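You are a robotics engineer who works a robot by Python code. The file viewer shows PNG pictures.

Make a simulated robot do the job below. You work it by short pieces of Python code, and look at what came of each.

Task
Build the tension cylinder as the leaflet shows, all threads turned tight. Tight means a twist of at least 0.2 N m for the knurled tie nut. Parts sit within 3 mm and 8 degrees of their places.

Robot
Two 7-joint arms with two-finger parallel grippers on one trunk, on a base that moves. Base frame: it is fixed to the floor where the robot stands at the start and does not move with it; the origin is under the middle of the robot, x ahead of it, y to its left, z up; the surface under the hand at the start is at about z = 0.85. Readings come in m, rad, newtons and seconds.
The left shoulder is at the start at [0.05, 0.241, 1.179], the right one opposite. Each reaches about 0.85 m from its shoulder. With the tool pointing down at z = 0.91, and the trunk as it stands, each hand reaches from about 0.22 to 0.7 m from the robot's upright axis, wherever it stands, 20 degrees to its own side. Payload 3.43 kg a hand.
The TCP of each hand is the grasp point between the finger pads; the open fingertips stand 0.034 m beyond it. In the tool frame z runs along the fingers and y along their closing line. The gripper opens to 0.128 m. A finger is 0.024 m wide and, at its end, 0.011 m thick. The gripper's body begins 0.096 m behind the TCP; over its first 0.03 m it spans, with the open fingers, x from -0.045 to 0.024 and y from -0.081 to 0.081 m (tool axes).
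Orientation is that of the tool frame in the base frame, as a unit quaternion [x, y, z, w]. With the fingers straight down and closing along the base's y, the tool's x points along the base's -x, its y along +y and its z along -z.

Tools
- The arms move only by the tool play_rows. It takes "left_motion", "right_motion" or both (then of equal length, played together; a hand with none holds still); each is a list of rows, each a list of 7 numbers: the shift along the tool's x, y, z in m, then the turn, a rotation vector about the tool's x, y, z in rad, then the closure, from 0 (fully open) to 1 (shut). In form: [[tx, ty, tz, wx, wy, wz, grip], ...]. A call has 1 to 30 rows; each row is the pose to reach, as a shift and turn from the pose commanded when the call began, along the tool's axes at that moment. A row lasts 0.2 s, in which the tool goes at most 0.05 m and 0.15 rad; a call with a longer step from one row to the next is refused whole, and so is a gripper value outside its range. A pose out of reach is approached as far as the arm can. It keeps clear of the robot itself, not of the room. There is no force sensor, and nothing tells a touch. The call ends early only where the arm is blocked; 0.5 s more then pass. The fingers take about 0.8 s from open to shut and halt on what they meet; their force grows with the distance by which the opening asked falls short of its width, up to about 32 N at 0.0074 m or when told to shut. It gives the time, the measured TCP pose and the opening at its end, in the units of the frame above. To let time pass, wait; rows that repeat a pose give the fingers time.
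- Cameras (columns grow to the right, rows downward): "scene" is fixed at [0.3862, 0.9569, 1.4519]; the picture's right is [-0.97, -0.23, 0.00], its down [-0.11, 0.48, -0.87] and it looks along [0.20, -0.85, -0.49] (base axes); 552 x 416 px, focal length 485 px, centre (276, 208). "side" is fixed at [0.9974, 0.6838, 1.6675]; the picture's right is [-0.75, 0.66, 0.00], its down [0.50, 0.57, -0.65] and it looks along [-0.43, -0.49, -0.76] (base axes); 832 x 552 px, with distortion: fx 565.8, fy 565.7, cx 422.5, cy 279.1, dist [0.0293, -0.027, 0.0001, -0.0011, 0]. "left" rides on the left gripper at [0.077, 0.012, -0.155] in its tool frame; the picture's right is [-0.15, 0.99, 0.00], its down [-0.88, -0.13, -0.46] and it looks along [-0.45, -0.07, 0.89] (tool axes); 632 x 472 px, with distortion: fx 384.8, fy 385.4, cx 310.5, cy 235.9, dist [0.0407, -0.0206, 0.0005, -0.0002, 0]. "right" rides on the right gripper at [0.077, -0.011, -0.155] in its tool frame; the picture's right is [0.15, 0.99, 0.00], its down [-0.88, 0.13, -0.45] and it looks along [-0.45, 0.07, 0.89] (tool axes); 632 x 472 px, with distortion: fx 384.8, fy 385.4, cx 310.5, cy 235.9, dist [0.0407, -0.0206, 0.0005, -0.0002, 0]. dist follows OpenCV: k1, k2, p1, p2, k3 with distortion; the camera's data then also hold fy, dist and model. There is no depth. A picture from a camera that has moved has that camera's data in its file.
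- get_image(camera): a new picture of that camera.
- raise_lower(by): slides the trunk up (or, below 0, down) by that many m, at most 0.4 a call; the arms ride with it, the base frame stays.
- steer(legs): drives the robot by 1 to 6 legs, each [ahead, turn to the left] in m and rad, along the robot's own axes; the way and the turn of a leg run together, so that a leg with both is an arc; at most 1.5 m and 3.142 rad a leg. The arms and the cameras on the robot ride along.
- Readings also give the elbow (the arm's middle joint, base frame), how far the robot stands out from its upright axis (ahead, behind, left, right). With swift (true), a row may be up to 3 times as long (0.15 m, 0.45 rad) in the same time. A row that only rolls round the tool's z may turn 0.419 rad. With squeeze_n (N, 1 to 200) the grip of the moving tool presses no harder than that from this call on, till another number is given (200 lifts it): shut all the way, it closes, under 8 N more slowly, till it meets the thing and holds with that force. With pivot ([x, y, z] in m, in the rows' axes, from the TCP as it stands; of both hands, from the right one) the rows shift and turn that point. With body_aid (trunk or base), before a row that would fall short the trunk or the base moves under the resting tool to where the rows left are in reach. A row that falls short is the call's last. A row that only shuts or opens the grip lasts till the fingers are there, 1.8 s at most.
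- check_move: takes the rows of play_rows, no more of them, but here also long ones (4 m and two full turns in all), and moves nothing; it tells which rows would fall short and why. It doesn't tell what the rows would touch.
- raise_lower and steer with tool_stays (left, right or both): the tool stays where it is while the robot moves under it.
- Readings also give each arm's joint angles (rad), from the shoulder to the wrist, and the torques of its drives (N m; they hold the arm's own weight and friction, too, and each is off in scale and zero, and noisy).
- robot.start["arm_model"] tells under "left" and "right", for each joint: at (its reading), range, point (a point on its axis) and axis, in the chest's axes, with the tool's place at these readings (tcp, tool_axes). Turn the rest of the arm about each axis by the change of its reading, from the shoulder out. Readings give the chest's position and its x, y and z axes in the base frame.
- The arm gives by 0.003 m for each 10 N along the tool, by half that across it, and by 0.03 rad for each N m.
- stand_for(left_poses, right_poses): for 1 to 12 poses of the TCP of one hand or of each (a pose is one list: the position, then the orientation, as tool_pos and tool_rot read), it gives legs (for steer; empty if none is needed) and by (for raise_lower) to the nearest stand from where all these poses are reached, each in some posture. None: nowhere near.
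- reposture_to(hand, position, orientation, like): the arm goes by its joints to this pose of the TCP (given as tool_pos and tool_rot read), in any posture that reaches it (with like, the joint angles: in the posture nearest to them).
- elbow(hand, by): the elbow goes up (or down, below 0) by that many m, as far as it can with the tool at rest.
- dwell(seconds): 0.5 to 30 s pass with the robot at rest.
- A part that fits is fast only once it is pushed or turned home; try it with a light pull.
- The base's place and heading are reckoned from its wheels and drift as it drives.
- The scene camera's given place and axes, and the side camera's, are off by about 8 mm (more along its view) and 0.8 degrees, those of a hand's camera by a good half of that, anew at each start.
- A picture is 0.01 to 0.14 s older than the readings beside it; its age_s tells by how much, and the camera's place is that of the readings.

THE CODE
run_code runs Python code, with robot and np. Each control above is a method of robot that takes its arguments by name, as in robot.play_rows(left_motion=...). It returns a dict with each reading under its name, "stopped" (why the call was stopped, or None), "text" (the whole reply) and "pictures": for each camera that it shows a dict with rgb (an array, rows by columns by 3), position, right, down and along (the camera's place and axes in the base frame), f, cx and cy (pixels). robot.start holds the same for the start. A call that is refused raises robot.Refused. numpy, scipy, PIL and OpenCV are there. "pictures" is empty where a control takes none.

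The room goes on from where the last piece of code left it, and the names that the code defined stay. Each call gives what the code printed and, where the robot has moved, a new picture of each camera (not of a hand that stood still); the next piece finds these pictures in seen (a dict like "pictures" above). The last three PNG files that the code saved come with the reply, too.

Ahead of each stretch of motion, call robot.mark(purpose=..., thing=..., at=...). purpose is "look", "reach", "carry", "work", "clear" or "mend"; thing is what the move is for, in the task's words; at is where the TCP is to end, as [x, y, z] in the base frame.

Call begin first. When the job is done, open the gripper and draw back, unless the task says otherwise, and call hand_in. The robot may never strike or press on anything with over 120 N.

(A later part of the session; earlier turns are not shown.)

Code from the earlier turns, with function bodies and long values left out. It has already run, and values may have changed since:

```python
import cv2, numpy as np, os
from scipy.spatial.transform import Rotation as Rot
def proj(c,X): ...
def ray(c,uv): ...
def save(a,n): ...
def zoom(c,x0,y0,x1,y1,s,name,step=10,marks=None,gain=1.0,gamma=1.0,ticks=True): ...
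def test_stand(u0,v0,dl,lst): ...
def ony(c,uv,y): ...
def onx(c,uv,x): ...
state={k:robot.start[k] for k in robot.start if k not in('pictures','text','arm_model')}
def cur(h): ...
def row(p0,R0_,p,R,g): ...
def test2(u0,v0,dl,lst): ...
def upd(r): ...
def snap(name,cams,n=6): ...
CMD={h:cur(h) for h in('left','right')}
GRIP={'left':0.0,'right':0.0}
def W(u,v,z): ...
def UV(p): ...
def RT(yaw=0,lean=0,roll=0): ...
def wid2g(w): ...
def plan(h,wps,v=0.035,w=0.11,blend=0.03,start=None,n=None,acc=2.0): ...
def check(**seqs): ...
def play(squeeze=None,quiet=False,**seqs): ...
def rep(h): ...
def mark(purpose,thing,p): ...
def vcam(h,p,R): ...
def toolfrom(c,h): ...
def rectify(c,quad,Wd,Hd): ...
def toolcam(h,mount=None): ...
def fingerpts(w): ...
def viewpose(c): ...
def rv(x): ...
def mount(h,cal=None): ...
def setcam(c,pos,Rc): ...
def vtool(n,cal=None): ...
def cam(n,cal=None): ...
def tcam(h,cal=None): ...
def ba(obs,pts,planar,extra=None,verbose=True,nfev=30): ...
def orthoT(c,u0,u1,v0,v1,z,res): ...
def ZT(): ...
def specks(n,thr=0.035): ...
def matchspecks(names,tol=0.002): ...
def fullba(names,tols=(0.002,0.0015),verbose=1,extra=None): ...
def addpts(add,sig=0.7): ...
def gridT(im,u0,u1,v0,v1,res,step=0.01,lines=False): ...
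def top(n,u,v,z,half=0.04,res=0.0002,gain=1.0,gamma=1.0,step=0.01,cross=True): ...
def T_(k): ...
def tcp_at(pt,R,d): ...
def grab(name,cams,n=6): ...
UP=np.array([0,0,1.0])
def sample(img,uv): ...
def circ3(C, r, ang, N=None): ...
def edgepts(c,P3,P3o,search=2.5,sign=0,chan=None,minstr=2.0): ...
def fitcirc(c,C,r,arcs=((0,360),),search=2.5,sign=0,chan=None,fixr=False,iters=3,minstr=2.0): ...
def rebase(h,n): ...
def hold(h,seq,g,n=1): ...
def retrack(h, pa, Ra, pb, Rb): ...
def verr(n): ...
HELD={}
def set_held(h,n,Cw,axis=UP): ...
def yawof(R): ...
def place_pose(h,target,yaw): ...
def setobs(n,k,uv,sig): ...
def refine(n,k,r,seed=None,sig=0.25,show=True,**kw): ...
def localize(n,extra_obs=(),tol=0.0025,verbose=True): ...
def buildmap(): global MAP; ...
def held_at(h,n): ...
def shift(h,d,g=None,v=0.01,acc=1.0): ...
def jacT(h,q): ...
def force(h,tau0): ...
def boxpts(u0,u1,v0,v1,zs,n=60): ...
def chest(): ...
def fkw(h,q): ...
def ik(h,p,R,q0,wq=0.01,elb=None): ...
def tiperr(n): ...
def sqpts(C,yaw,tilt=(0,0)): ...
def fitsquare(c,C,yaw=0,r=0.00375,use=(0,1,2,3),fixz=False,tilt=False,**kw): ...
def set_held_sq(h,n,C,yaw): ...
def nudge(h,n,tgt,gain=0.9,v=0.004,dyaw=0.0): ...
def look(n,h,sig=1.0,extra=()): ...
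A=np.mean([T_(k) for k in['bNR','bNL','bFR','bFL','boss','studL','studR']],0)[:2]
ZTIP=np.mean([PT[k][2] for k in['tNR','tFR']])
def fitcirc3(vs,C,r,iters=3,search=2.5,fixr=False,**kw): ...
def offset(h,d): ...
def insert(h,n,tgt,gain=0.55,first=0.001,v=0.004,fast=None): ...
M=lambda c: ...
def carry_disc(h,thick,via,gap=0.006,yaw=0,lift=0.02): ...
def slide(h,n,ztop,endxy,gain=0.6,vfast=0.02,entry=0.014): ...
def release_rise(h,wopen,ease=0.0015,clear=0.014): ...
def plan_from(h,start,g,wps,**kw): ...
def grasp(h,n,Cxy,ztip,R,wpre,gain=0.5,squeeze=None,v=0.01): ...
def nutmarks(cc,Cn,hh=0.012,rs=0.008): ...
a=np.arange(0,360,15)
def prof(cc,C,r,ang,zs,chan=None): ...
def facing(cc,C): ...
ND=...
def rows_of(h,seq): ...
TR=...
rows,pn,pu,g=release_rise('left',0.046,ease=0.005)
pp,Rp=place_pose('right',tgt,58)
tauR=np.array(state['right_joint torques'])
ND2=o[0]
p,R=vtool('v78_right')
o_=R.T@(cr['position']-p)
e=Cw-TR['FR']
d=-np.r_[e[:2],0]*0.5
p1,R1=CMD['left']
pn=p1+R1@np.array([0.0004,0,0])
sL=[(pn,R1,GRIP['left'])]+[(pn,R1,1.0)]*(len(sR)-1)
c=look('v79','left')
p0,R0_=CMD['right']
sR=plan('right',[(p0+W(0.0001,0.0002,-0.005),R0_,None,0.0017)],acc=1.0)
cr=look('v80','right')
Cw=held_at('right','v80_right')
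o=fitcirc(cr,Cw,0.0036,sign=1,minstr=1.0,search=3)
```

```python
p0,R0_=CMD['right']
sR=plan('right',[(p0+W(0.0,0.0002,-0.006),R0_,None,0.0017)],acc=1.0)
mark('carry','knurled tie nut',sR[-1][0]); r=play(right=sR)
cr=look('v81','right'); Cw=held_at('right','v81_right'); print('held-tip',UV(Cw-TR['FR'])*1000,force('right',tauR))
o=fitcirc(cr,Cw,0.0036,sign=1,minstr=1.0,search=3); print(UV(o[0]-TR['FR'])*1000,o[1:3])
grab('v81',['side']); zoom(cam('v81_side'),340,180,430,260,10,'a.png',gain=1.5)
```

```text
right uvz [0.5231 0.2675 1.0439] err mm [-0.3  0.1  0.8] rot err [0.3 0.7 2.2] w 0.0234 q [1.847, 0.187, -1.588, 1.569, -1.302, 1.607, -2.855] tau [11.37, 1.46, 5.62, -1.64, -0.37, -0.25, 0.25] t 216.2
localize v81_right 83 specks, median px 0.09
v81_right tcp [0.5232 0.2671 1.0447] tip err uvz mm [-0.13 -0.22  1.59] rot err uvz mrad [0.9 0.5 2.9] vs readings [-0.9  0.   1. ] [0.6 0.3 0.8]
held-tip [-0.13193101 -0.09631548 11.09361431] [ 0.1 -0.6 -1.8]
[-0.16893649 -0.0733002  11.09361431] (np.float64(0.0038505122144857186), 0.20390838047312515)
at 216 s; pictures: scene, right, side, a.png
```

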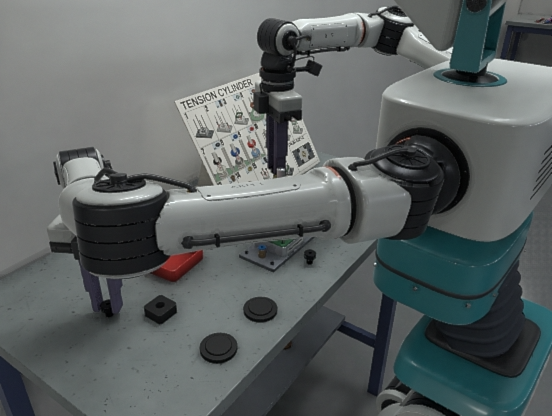

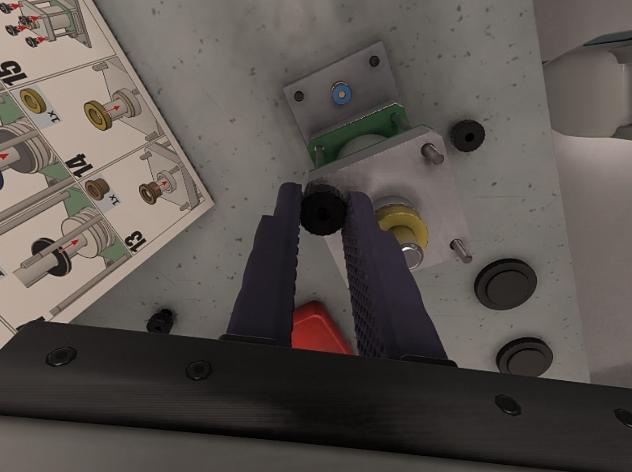

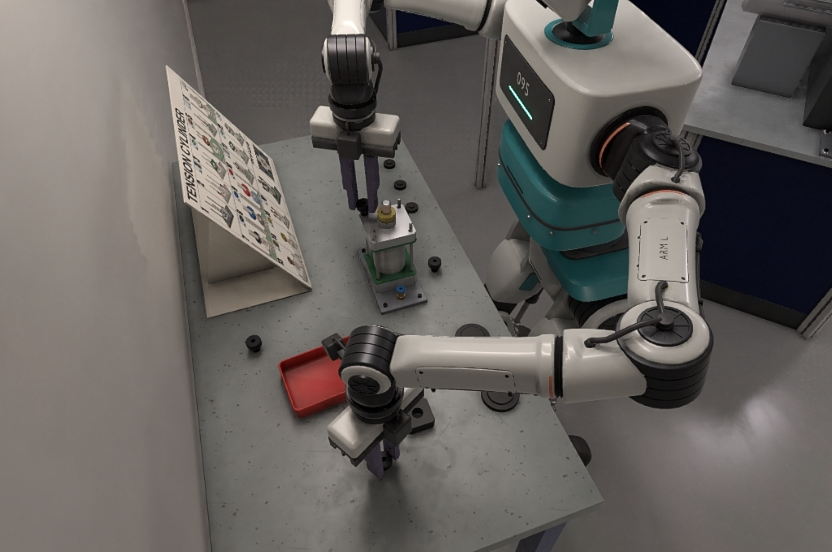

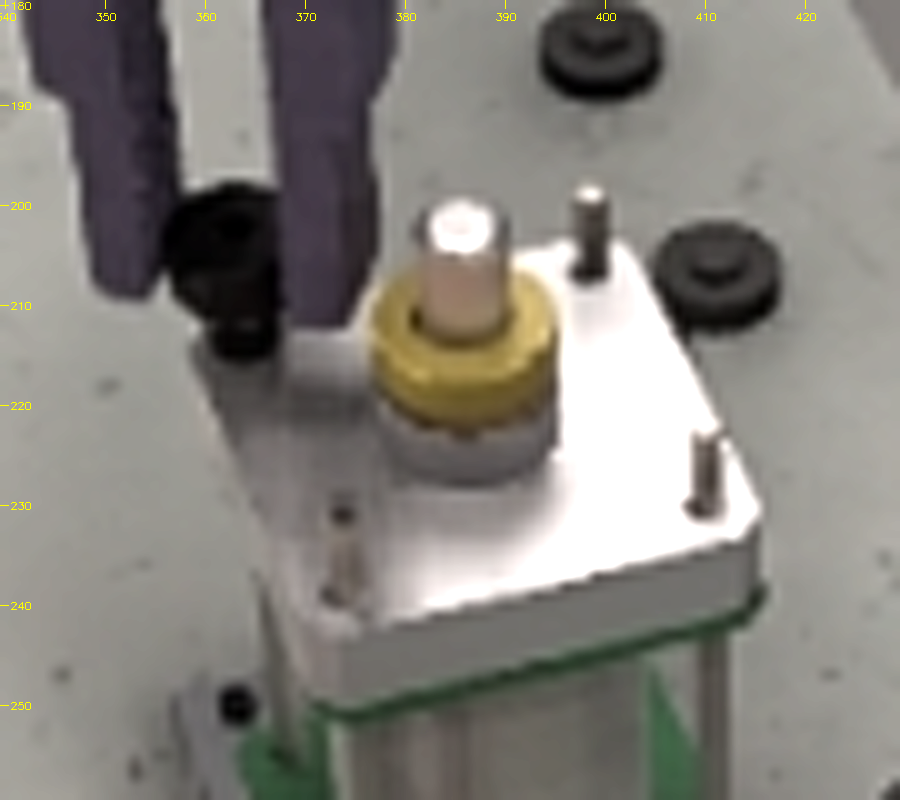

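```python
def turnseq(h,ang,dz,step=0.38,g=1.0,start=None,piv=None,ease=True):
    p0,R0_=start if start is not None else CMD[h]
    piv=np.zeros(3) if piv is None else np.r_[piv[:2],0]
    n=int(np.ceil(abs(ang)/step+(1 if ease else 0)))
    w=np.ones(n)
    if ease and n>2: w[0]=w[-1]=0.5
    f=np.cumsum(w)/w.sum(); out=[]
    for x in f:
        R=R0_@rv([0,0,ang*x]); out.append((p0+R0_@piv-R@piv+R0_[:,2]*dz*x,R,g))
    return out
s=turnseq('right',3.0,0.002,piv=HELD['right']['pt'])
mark('work','knurled tie nut',s[-1][0])
try:
    r=play(right=s,squeeze=24)
    cr=look('v82','right'); Cw=held_at('right','v82_right'); print('held-tip',UV(Cw-TR['FR'])*1000,force('right',tauR))
    o=fitcirc(cr,Cw,0.0036,sign=1,minstr=1.0,search=3); print(UV(o[0]-TR['FR'])*1000,o[1:3])
except robot.Refused as e: print('refused',e)
```

```text
right uvz [0.5234 0.2666 1.0442] err mm [ 0.7 -0.2  3.1] rot err [-0.5  2.2 -7.1] w 0.0223 q [2.121, 0.136, -1.918, 1.569, -1.014, 1.353, 0.042] tau [11.09, 1.7, 4.56, -2.41, 0.27, -0.93, 0.17] t 218.4
localize v82_right 47 specks, median px 0.07
v82_right tcp [0.5231 0.2669 1.0439] tip err uvz mm [0.3  0.06 2.79] rot err uvz mrad [-1.2  1.3 -6.7] vs readings [-0.5 -0.1 -0.6] [0.1 0.4 0.9]
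held-tip [ 0.30990431  0.19425112 10.29293987] [ 2.5 -0.3 -3.7]
[ 0.09956958 -0.38367598 10.29293987] (np.float64(0.003840628291943356), 0.10927235676668613)
at 218 s; pictures: scene, right, side
```

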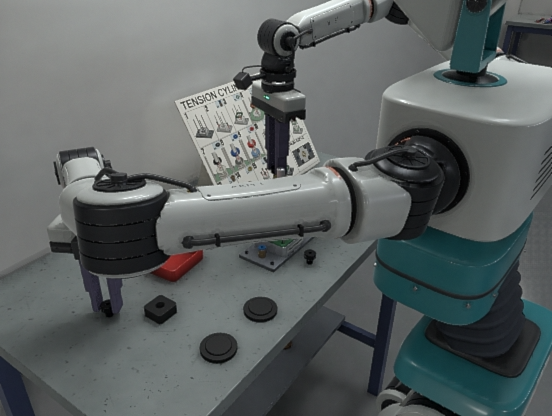

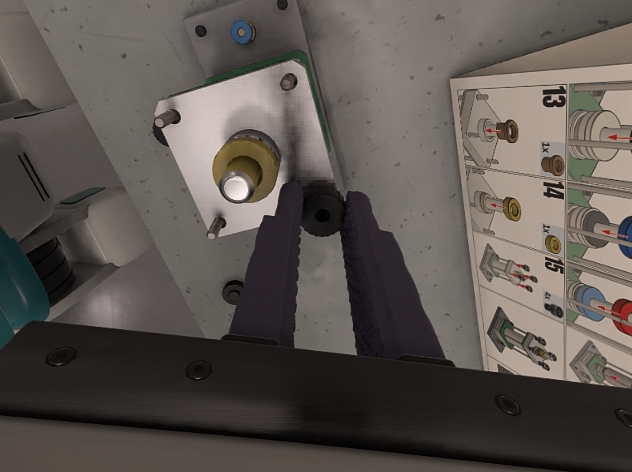

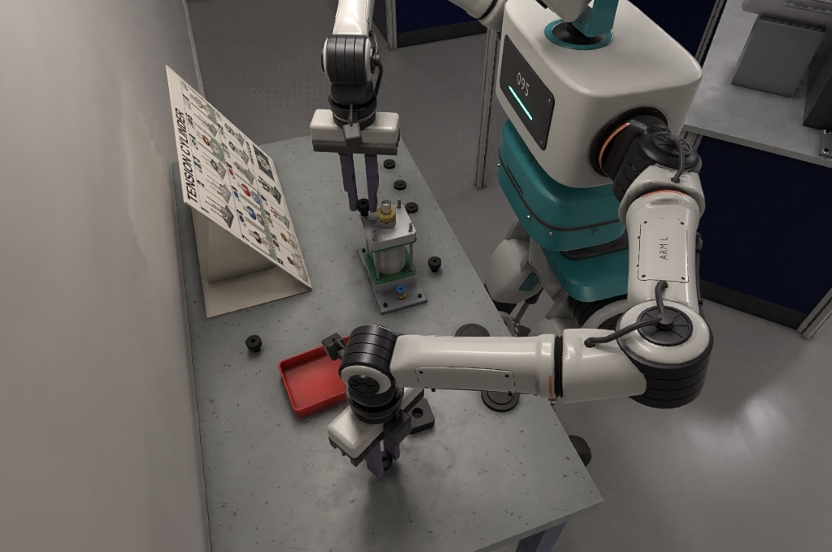

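```python
s=turnseq('right',2.9,0.0005,piv=np.array([0.0002,0,0]))
print(check(right=s))
mark('work','knurled tie nut',s[-1][0])
r=play(right=s,squeeze=24)
cr=look('v83','right'); Cw=held_at('right','v83_right'); print('held-tip',UV(Cw-TR['FR'])*1000,force('right',tauR))
o=fitcirc(cr,Cw,0.0036,sign=1,minstr=1.0,search=3); print(UV(o[0]-TR['FR'])*1000,o[1:3])
ims=[zoom(cam(k),285,175,360,245,6,None,gain=3,gamma=0.7) for k in ['v81_right','v82_right','v83_right']]; save(np.hstack(ims),'a.png')
```

```text
every row is in reach
right uvz [0.5236 0.2666 1.0437] err mm [ 0.7 -0.5  3.1] rot err [ 2.   0.8 -2.5] w 0.0223 q [2.464, -0.086, -2.363, 1.569, -0.468, 1.058, 2.599] tau [9.18, 2.58, 1.08, -4.52, 0.04, -0.44, 0.24] t 220.5
localize v83_right 101 specks, median px 0.1
v83_right tcp [0.5231 0.2668 1.0434] tip err uvz mm [ 0.18 -0.3   2.79] rot err uvz mrad [ 2.4  2.5 -1.7] vs readings [-0.7  0.2 -0.1] [1.1 0.9 0.8]
held-tip [-0.1226733  -0.46806187  9.78725133] [11.  -3.6 -9.1]
[-0.03931064 -0.11583236  9.78725133] (np.float64(0.003897291578688647), 0.24722972168537147)
at 221 s; pictures: scene, right, side, a.png
```

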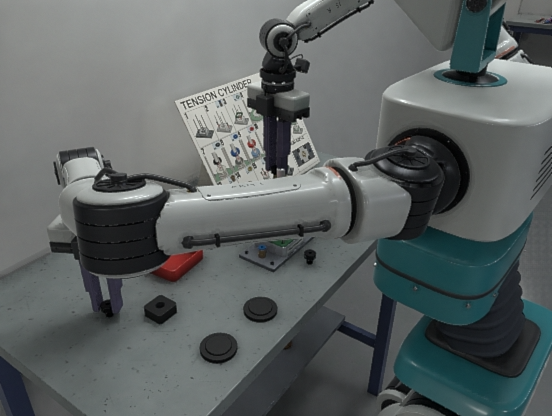

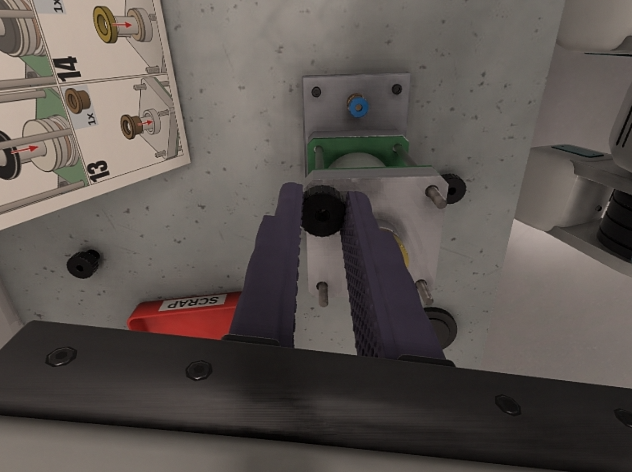

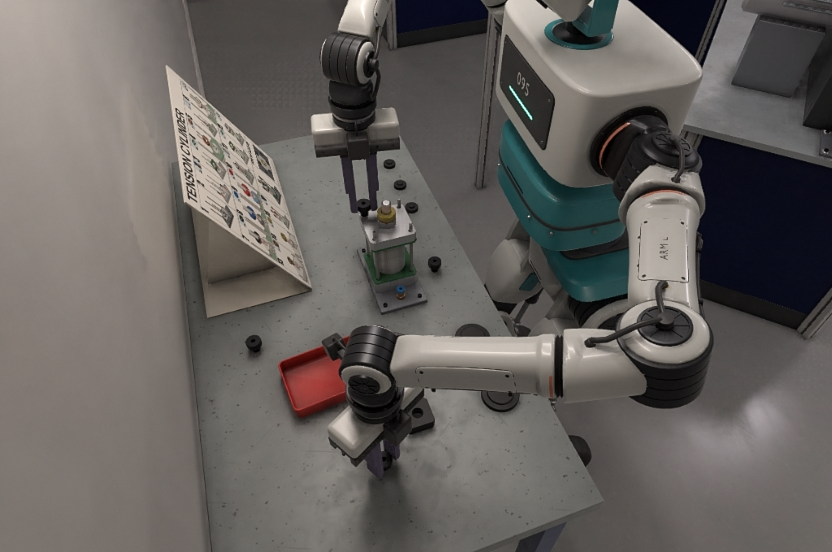

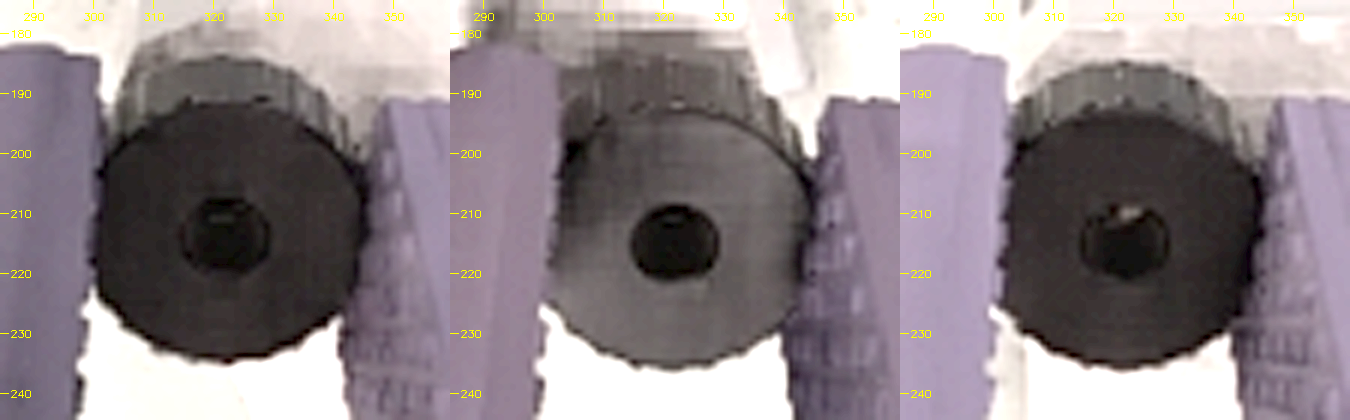

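```python
def regrip(h,tip,top,back,unload=0.0028,depth=0.010,step=0.39):
    """open, roll back by 'back' rad with a small lift, close again; top = height of the nut's top above the rod's tip"""
    p0,R0_=CMD[h]; pn=p0+UP*unload; g1=wid2g(0.0295); g2=wid2g(0.032)
    s=[(pn,R0_,1.0),(pn,R0_,g1)]
    pe=tip+UP*(top-depth+0.034); ye=yawof(R0_)+np.degrees(back); Re=RT(ye)
    corr=Rot.from_matrix((R0_@rv([0,0,-back])).T@Re).as_rotvec()
    n=int(np.ceil(back/step+1)); w=np.ones(n); w[0]=w[-1]=0.5; f=np.cumsum(w)/w.sum()
    for i,x in enumerate(f):
        up=min(1,(i+1)/2.0,(n-1-i)/2.0)
        s.append((pn+(pe-pn)*x+UP*0.009*up,R0_@rv([0,0,-back*x])@rv(corr*x),g1+(g2-g1)*0*up))
    s+=[(pe,Re,g1),(pe,Re,1.0)]
    return s
def nutinfo(h,name,tip,top):
    c=look(name,h); k=name+'_'+h
    o=fitcirc(c,tip+UP*top,0.0038,sign=1,minstr=1.0,search=3)
    d=o[0]-c['position']; hd=np.r_[d[:2],0]; t=(tip-c['position'])[:2]@hd[:2]/(hd[:2]@hd[:2]); X=c['position']+d*t
    p,R=vtool(k); pv=R.T@(np.r_[tip[:2],X[2]]-p)
    print('nut top above tip %.2f mm, side miss %.2f, r %.2f e %.2f'%((X[2]-tip[2])*1000,np.linalg.norm((X-tip)[:2])*1000,o[1]*1000,o[2]),'axis in tool',(pv*1000).round(2),'tcp above tip %.2f'%((p[2]-tip[2])*1000))
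    return X[2]-tip[2],pv
s=regrip('right',TR['FR'],0.0098,5.9); print(len(s),check(right=s))
mark('work','knurled tie nut',s[-1][0])
try:
    r=play(right=s,squeeze=24); top,pv=nutinfo('right','v84',TR['FR'],0.0098)
except robot.Refused as e: print('refused',e)
```

```text
21 every row is in reach
refused row 3 steps farther than a row can; nothing moved
at 221 s; pictures: scene, side
```

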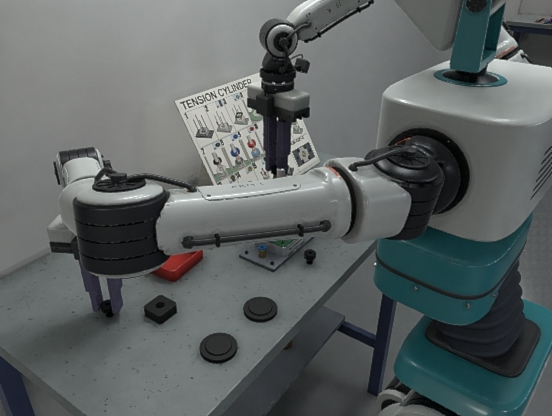

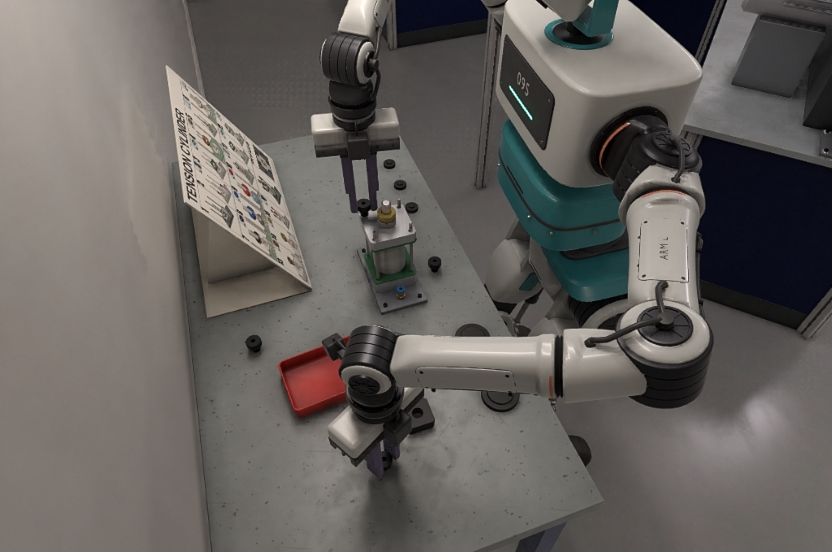

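```python
def regrip(h,tip,top,back,unload=0.0028,depth=0.010,step=0.40,lift=0.009,close=True):
    p0,R0_=CMD[h]; pn=p0+UP*unload; g1=wid2g(0.0295)
    s=[(pn,R0_,1.0),(pn,R0_,g1)]
    pe=tip+UP*(top-depth+0.034); ye=yawof(R0_)+np.degrees(back); Re=RT(ye)
    pl=np.r_[pe[:2],pn[2]+lift]; Rs=lambda x:Re@rv([0,0,back-x])
    s.append((pl,Rs(0.13),g1))
    n=int(np.ceil((back-0.26)/step))
    for i in range(1,n+1): s.append((pl,Rs(0.13+(back-0.26)*i/n),g1))
    s+=[(pe+UP*0.002,Re,g1),(pe,Re,g1)]
    if close: s+=[(pe,Re,1.0)]
    return s
s=regrip('right',TR['FR'],0.0098,5.9); print(len(s),check(right=s))
mark('work','knurled tie nut',s[-1][0])
try:
    r=play(right=s,squeeze=24); top,pv=nutinfo('right','v84',TR['FR'],0.0098)
except robot.Refused as e: print('refused',e)
```

```text
21 every row is in reach
right uvz [0.5235 0.2664 1.0442] err mm [ 0.4 -0.5  1.4] rot err [ 3.8  1.3 -0.3] w 0.024 q [1.813, 0.192, -1.564, 1.578, -1.33, 1.621, -2.845] tau [12.08, 0.92, 5.76, -1.61, 0.0, -0.08, 0.21] t 225.8
localize v84_right 80 specks, median px 0.09
v84_right tcp [0.523  0.2665 1.0439] tip err uvz mm [-0.07 -0.37  1.06] rot err uvz mrad [ 0.6  0.8 -0.6] vs readings [-0.5  0.7 -0.3] [-1.2 -0.9 -0.3]
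nut top above tip 9.79 mm, side miss 0.11, r 3.78 e 0.21 axis in tool [-0.35  0.14 25.08] tcp above tip 34.86
at 226 s; pictures: scene, right, side
```

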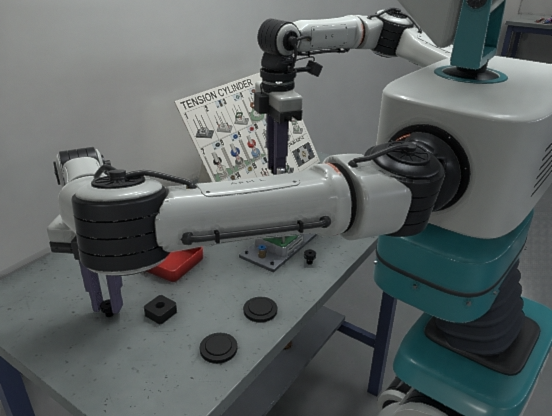

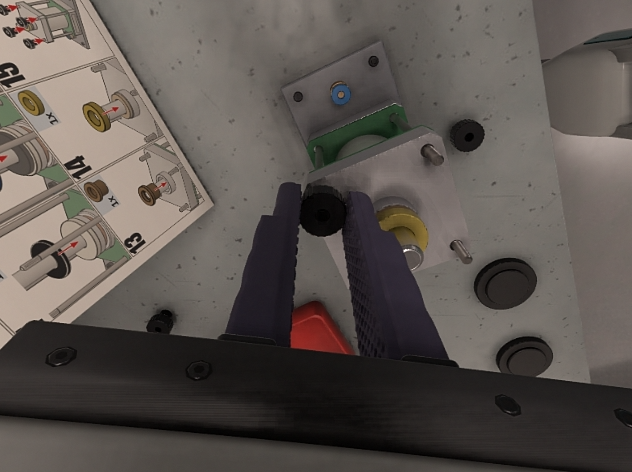

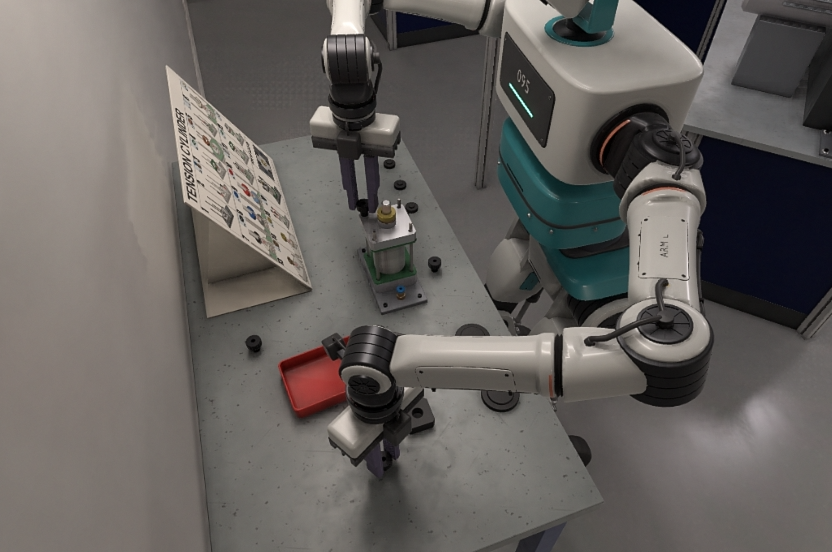

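```python
s=turnseq('right',5.9,0.0013,piv=pv,step=0.39)
mark('work','knurled tie nut',s[-1][0])
r=play(right=s,squeeze=24); print(r['text'][:600]); top,pv=nutinfo('right','v85',TR['FR'],0.0085)
ims=[zoom(cam(k),285,175,360,245,6,None,gain=3,gamma=0.7) for k in ['v84_right','v85_right']]; save(np.hstack(ims),'a.png')
```

```text
right uvz [0.5224 0.2663 1.042 ] err mm [-0.8 -0.6  0.5] rot err [ 2.9 -5.2 -5.3] w 0.024 q [2.384, -0.014, -2.267, 1.583, -0.625, 1.089, 2.71] tau [9.9, 2.31, 2.78, -3.61, 0.4, -0.44, 0.23] t 229.6
t: 229.6
left_tool_pos: [0.81, 0.3854, 0.8981]
left_tool_rot: [0.757, -0.653, -0.002, -0.003]
left_gripper_width: 0.0236
left_joint angles: [1.703, 1.105, -1.911, 1.562, -1.511, 1.354, -0.525]
left_joint torques: [11.5, -1.22, 6.83, -1.27, -0.12, -0.07, 0.01]
left_elbow: [0.6113, 0.6006, 1.1994]
right_tool_pos: [0.5835, 0.0573, 1.042]
right_tool_rot: [-0.487, 0.874, 0.0, 0.003]
right_gripper_width: 0.024
right_joint angles: [2.384, -0.014, -2.267, 1.583, -0.625, 1.089, 2.71]
right_joint torques: [9.9, 2.31, 2.78, -3.61, 0.4, -0.44, 0.23]
right_elbow: [0.3464, -0.0842, 1.4027]
right joints allo
localize v85_right 102 specks, median px 0.1
v85_right tcp [0.523  0.2663 1.0429] tip err uvz mm [-0.12 -0.4   1.39] rot err uvz mrad [ 5.4 -2.2 -5.9] vs readings [-1.   0.3  0.5] [ 0.4  0.6 -0.2]
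nut top above tip 8.67 mm, side miss 0.04, r 3.92 e 0.20 axis in tool [-0.41  0.09 25.22] tcp above tip 33.89
at 230 s; pictures: scene, right, side, a.png
```

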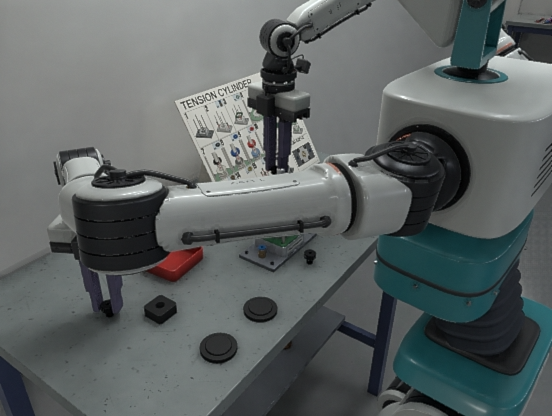

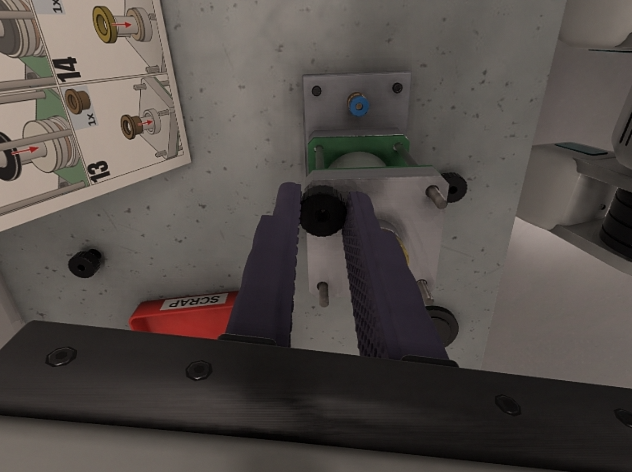

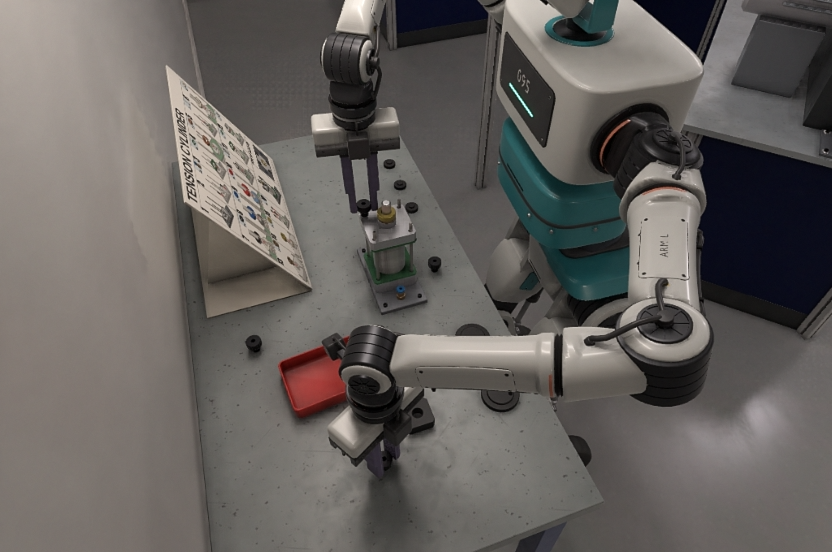

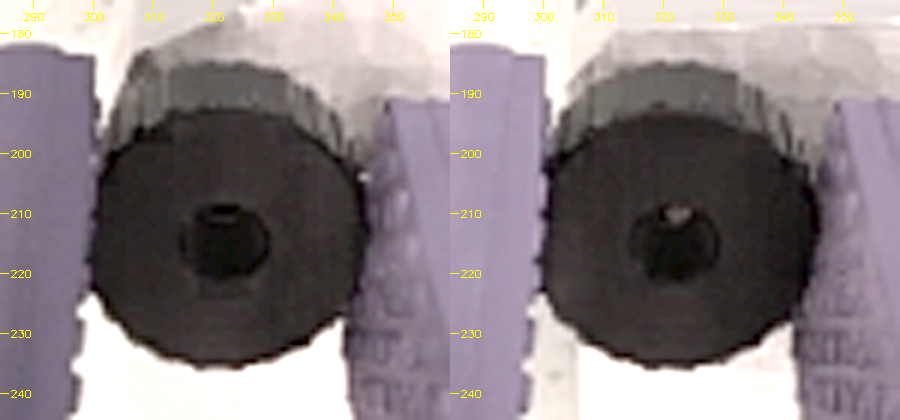

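```python
s=regrip('right',TR['FR'],0.0086,5.9,unload=0.001)
mark('work','knurled tie nut',s[-1][0])
r=play(right=s,squeeze=24); top,pv=nutinfo('right','v86',TR['FR'],0.0086)
s=turnseq('right',4.0,0.0008,piv=pv,step=0.39)
r=play(right=s,squeeze=24); top,pv=nutinfo('right','v87',TR['FR'],0.008)
ims=[zoom(cam(k),285,175,360,245,6,None,gain=3,gamma=0.7) for k in ['v86_right','v87_right']]; save(np.hstack(ims),'a.png')
```

```text
right uvz [0.5234 0.2657 1.0415] err mm [ 0.4 -1.2 -0.1] rot err [-3.8 -1.3  0.3] w 0.0223 q [1.796, 0.194, -1.553, 1.583, -1.351, 1.63, -2.838] tau [12.87, 0.97, 6.01, -2.55, -0.81, -0.14, 0.15] t 235.2
localize v86_right 79 specks, median px 0.09
v86_right tcp [0.5226 0.2659 1.0417] tip err uvz mm [-0.43 -1.1   0.09] rot err uvz mrad [-2.6 -1.8 -1.3] vs readings [-1.2  0.3 -0.1] [ 0.2 -0.  -0.5]
nut top above tip 8.93 mm, side miss 0.13, r 3.97 e 0.22 axis in tool [-1.15  0.2  23.76] tcp above tip 32.69
right uvz [0.5253 0.2671 1.0394] err mm [ 0.7 -1.3 -1.4] rot err [ 2.  -0.2 -0.8] w 0.0223 q [2.114, 0.136, -1.932, 1.576, -1.018, 1.328, 1.033] tau [12.54, 1.23, 5.76, -3.96, 0.06, -1.16, 0.26] t 238.0
localize v87_right 88 specks, median px 0.12
v87_right tcp [0.5242 0.2668 1.0411] tip err uvz mm [-0.42 -1.47  0.28] rot err uvz mrad [ 3.  -0.1  0.2] vs readings [-1.2 -0.2  1.2] [1.  0.5 2.1]
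nut top above tip 8.29 mm, side miss 0.43, r 4.00 e 0.17 axis in tool [-1.11 -0.22 23.79] tcp above tip 32.08
at 238 s; pictures: scene, right, side, a.png
```

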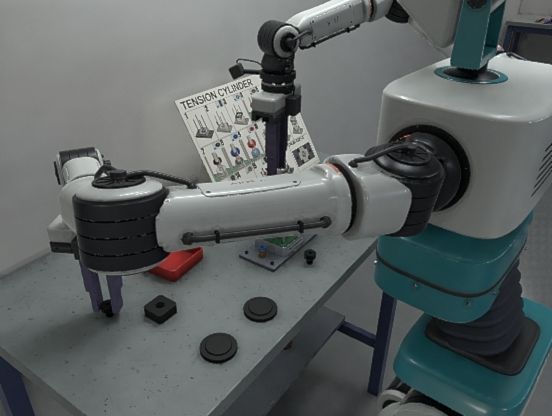

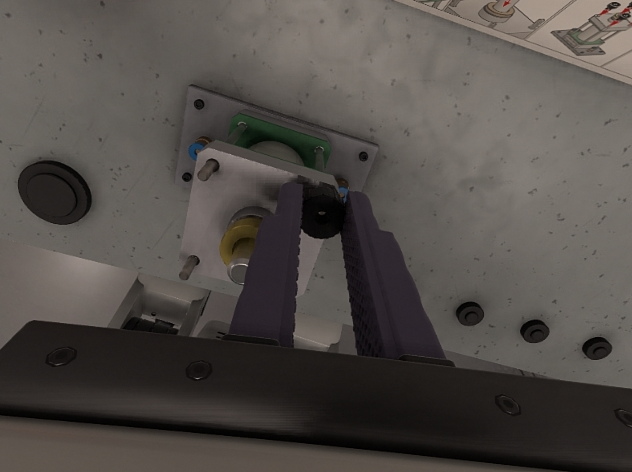

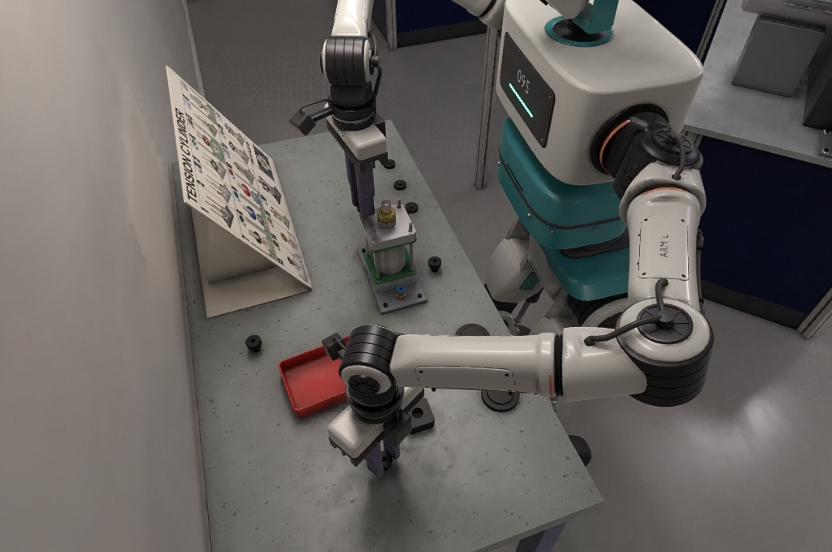

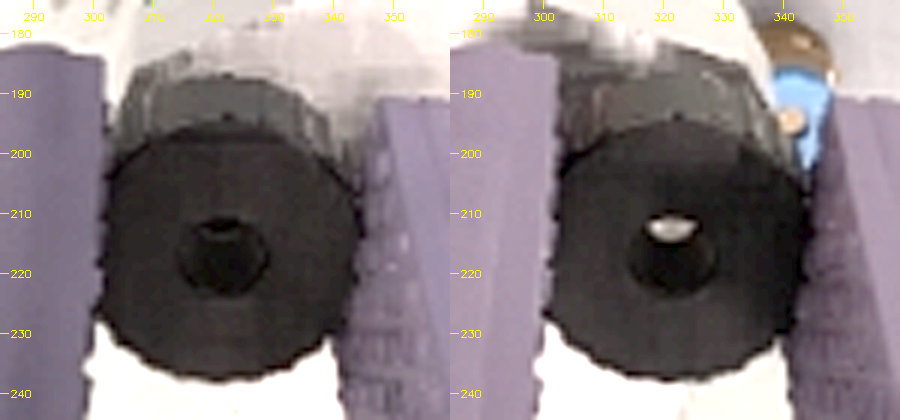

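```python
s=turnseq('right',1.95,0.0003,piv=np.array([-0.0011,0,0]),step=0.33)
mark('work','knurled tie nut',s[-1][0])
r=play(right=s,squeeze=24); top,pv=nutinfo('right','v88',TR['FR'],0.008)
ims=[zoom(cam(k),285,175,360,245,6,None,gain=3,gamma=0.7) for k in ['v87_right','v88_right']]; save(np.hstack(ims),'a.png')
def tau7(h,n=12):
    return np.mean([robot.get_image(camera='scene')[h+'_joint torques'][6] for _ in range(n)])
try: print('tau7',tau7('right'))
except Exception as e: print(e)
```

```text
right uvz [0.5228 0.2661 1.0403] err mm [-0.5 -1.  -0.2] rot err [ 1.9 -3.5 -4.4] w 0.0223 q [2.361, 0.005, -2.239, 1.587, -0.667, 1.107, 2.786] tau [11.35, 3.04, 3.23, -4.67, 0.04, -0.28, 0.24] t 239.7
localize v88_right 100 specks, median px 0.09
v88_right tcp [0.5229 0.2656 1.0408] tip err uvz mm [-0.35 -1.38  0.28] rot err uvz mrad [ 3.1 -1.7 -4. ] vs readings [-0.4  0.4  0. ] [0.5 0.5 0.2]
nut top above tip 7.43 mm, side miss 0.37, r 3.66 e 0.24 axis in tool [-1.19  0.13 24.36] tcp above tip 31.78
'right_joint torques'
at 240 s; pictures: scene, right, side, a.png
```

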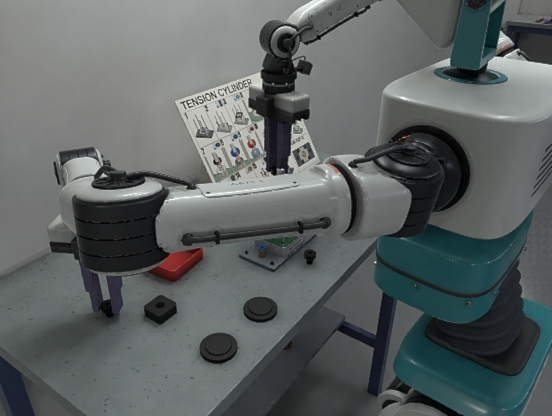

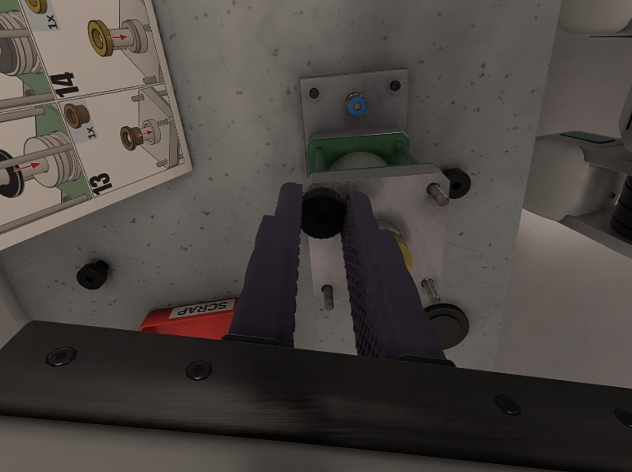

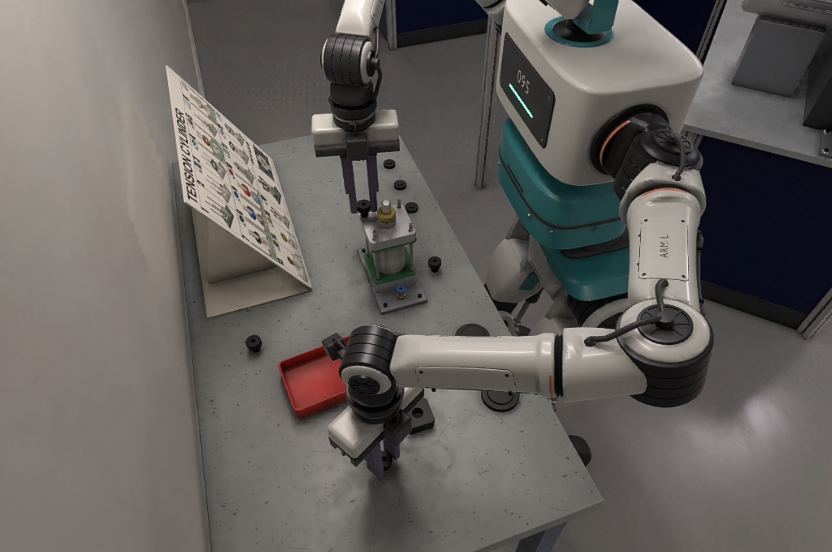

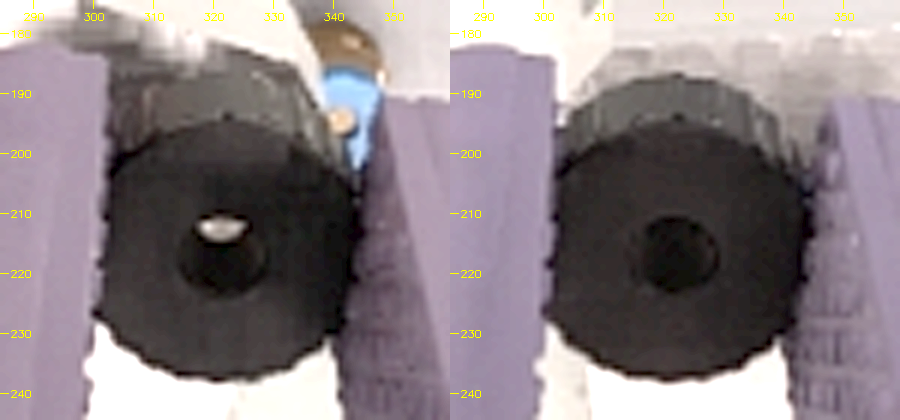

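```python
s=regrip('right',TR['FR'],0.008,np.radians(270),unload=0.0003)
mark('work','knurled tie nut',s[-1][0])
r=play(right=s,squeeze=24); top,pv=nutinfo('right','v89',TR['FR'],0.008)
tot=0
for i in range(6):
    s=turnseq('right',0.75,0.0001,piv=pv,step=0.25,ease=False)
    r=play(right=s,squeeze=24); tot+=0.75
    t7=state['right_joint torques'][6]
    if t7>0.36 or r['stopped']: break
print('turned',tot)
top,pv=nutinfo('right','v90',TR['FR'],0.008)
ims=[zoom(cam(k),285,175,360,245,6,None,gain=3,gamma=0.7) for k in ['v89_right','v90_right']]; save(np.hstack(ims),'a.png')
```

```text
right uvz [0.5224 0.2667 1.0423] err mm [-0.7 -0.2  1.3] rot err [ 3.2 -3.1  4. ] w 0.0223 q [1.85, 0.195, -1.611, 1.585, -1.299, 1.578, -1.618] tau [12.19, 1.47, 5.15, -2.16, -0.36, 0.31, 0.13] t 244.9
localize v89_right 80 specks, median px 0.09
v89_right tcp [0.5227 0.2667 1.0423] tip err uvz mm [-0.29 -0.08  1.3 ] rot err uvz mrad [ 3.5 -1.5  2.5] vs readings [-0.3  0.4  0.2] [-0.2 -1.2 -0.5]
nut top above tip 8.51 mm, side miss 0.06, r 3.89 e 0.13 axis in tool [-0.27  0.16 24.79] tcp above tip 33.30
right uvz [0.5225 0.2668 1.0421] err mm [-0.6 -0.3  1.2] rot err [-0.9 -4.4  3.4] w 0.0223 q [1.904, 0.19, -1.676, 1.581, -1.244, 1.527, -0.885] tau [12.41, 1.65, 4.51, -2.23, -0.32, 0.15, 0.27] t 245.9
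right uvz [0.5226 0.2669 1.042 ] err mm [-0.6 -0.4  1.2] rot err [ 2.  -3.5 -2.7] w 0.0223 q [1.967, 0.18, -1.751, 1.58, -1.182, 1.468, -0.152] tau [11.53, 1.4, 4.18, -2.47, -0.03, -0.13, 0.26] t 246.9
right uvz [0.5227 0.2669 1.0419] err mm [-0.7 -0.3  1.2] rot err [ 0.3 -2.  -3.9] w 0.0223 q [2.037, 0.162, -1.836, 1.58, -1.108, 1.401, 0.569] tau [11.8, 1.89, 5.34, -2.62, 0.11, -0.08, 0.08] t 247.9
right uvz [0.5228 0.2668 1.0418] err mm [-0.8 -0.3  1.2] rot err [-2.4 -1.5 -0.7] w 0.0223 q [2.119, 0.136, -1.934, 1.578, -1.014, 1.328, 1.274] tau [12.2, 2.44, 3.55, -3.86, -0.38, 0.3, 0.24] t 248.9
right uvz [0.5228 0.2661 1.0407] err mm [-0.8 -0.7  0.2] rot err [ 0.   0.  -3.7] w 0.0223 q [2.208, 0.094, -2.049, 1.578, -0.897, 1.243, 1.962] tau [10.81, 1.45, 3.45, -3.35, 0.09, -0.06, 0.25] t 249.8
right uvz [0.5228 0.2661 1.0406] err mm [-0.8 -0.6  0.2] rot err [ 1.1 -1.7 -0.6] w 0.0223 q [2.302, 0.042, -2.166, 1.58, -0.761, 1.159, 2.63] tau [10.62, 2.21, 2.32, -3.44, 0.07, -0.1, 0.2] t 250.8
turned 4.5
localize v90_right 100 specks, median px 0.1
v90_right tcp [0.5232 0.2663 1.0416] tip err uvz mm [-0.36 -0.32  1.19] rot err uvz mrad [ 0.7  0.  -0.9] vs readings [-1.   0.5 -0.1] [-0.6  0.9  0.5]
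nut top above tip 7.13 mm, side miss 0.30, r 3.71 e 0.16 axis in tool [-0.51  0.1  25.46] tcp above tip 32.59
at 251 s; pictures: scene, right, side, a.png
```

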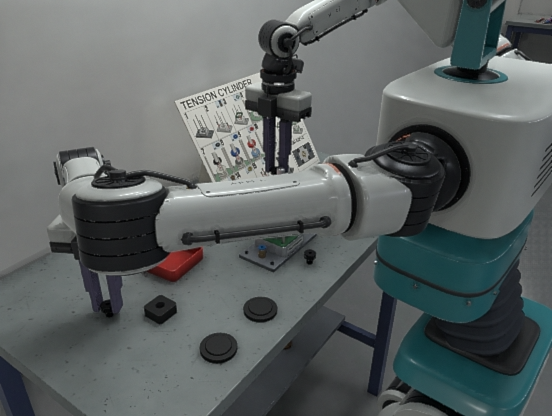

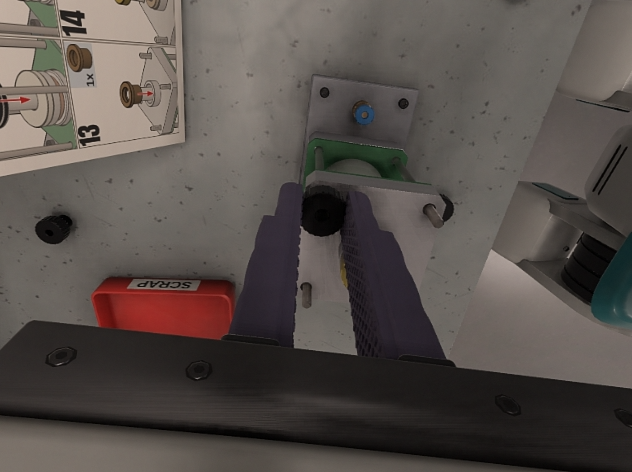

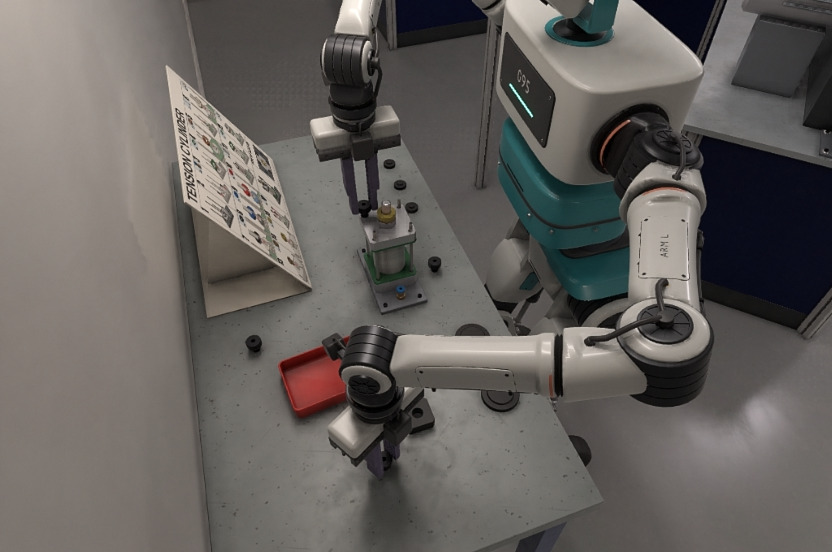

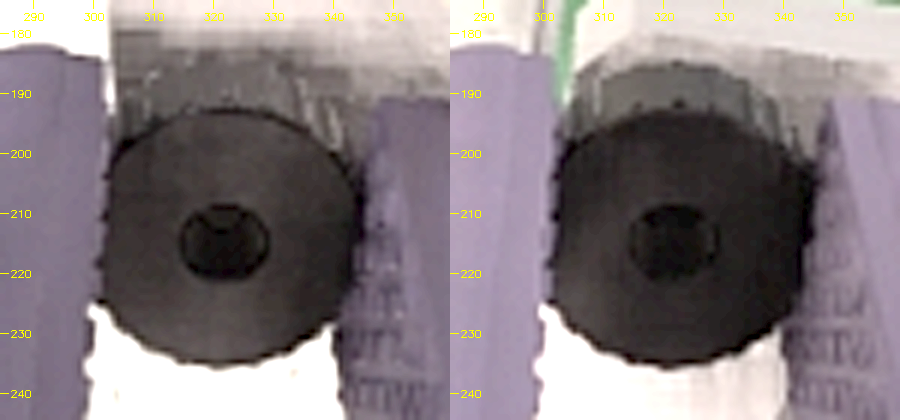

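```python
s=regrip('right',TR['FR'],0.0074,np.radians(270),unload=0.0008)
mark('work','knurled tie nut',s[-1][0])
r=play(right=s,squeeze=24); top,pv=nutinfo('right','v91',TR['FR'],0.0075)
tot=0
for da in [1.0,1.0,0.6,0.6,0.6,0.6]:
    s=turnseq('right',da,da*0.00016,piv=pv,step=0.34,ease=False)
    r=play(right=s,squeeze=24); tot+=da
    t7=state['right_joint torques'][6]
    if t7>0.36 or r['stopped'] or state['right_gripper_width']>0.0227: break
print('turned',tot)
top,pv=nutinfo('right','v92',TR['FR'],0.0072)
ims=[zoom(cam(k),285,175,360,245,6,None,gain=3,gamma=0.7) for k in ['v91_right','v92_right']]; save(np.hstack(ims),'a.png')
```

```text
right uvz [0.5223 0.2666 1.0404] err mm [-0.7 -0.3 -0. ] rot err [ 5.1 -5.1  4.2] w 0.0223 q [1.834, 0.199, -1.595, 1.59, -1.312, 1.588, -1.822] tau [11.88, 1.75, 5.44, -1.57, 0.05, 0.67, 0.16] t 255.8
localize v91_right 53 specks, median px 0.11
v91_right tcp [0.5222 0.2665 1.041 ] tip err uvz mm [-0.82 -0.24  0.63] rot err uvz mrad [ 5.  -2.7  2. ] vs readings [-0.4  0.3  0.1] [-0.2  0.7 -0.5]
nut top above tip 7.53 mm, side miss 0.14, r 3.94 e 0.15 axis in tool [-0.83  0.28 24.51] tcp above tip 32.03
right uvz [0.5224 0.2663 1.0416] err mm [-0.9 -1.4  1.4] rot err [ 1.5 -1.3  2.6] w 0.0223 q [1.894, 0.19, -1.67, 1.583, -1.253, 1.529, -0.843] tau [12.61, 1.34, 5.29, -2.86, -0.39, 0.31, 0.22] t 256.8
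right uvz [0.5242 0.2665 1.0418] err mm [ 0.2 -1.5  1.7] rot err [ 5.2 -2.2  1. ] w 0.0223 q [1.974, 0.176, -1.766, 1.58, -1.173, 1.452, 0.126] tau [12.8, 0.76, 5.82, -3.36, -0.33, -0.58, 0.15] t 257.9
right uvz [0.5245 0.2663 1.0417] err mm [-0.  -1.5  1.7] rot err [ 0.3 -4.   5. ] w 0.0223 q [2.021, 0.166, -1.824, 1.58, -1.124, 1.408, 0.705] tau [12.61, 1.03, 5.58, -3.57, -0.43, -0.81, 0.23] t 258.8
right uvz [0.5233 0.2667 1.0413] err mm [-1.5 -0.6  1.4] rot err [-2.8 -3.5  1. ] w 0.0223 q [2.089, 0.145, -1.906, 1.578, -1.047, 1.347, 1.272] tau [11.92, 1.29, 4.16, -4.24, -0.44, -0.93, 0.3] t 259.6
right uvz [0.5232 0.2664 1.0412] err mm [-1.5 -0.5  1.4] rot err [-2.7 -0.7  4.8] w 0.0223 q [2.15, 0.12, -1.981, 1.578, -0.974, 1.293, 1.834] tau [12.44, 1.96, 4.55, -5.0, -0.4, -0.71, 0.26] t 260.4
right uvz [0.523  0.2661 1.0411] err mm [-1.4 -0.4  1.4] rot err [0.1 2.8 1.9] w 0.0223 q [2.227, 0.082, -2.079, 1.574, -0.866, 1.222, 2.372] tau [12.52, 2.57, 3.78, -5.96, -0.77, -0.91, 0.28] t 261.2
turned 4.4
localize v92_right 89 specks, median px 0.1
v92_right tcp [0.5236 0.2659 1.0405] tip err uvz mm [-0.89 -0.57  0.78] rot err uvz mrad [-0.7  3.3  2.6] vs readings [-0.3  0.  -1. ] [-0.   0.   0.5]
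nut top above tip 6.14 mm, side miss 0.03, r 4.08 e 0.10 axis in tool [-1.11  0.14 25.33] tcp above tip 31.47
at 261 s; pictures: scene, right, side, a.png
```

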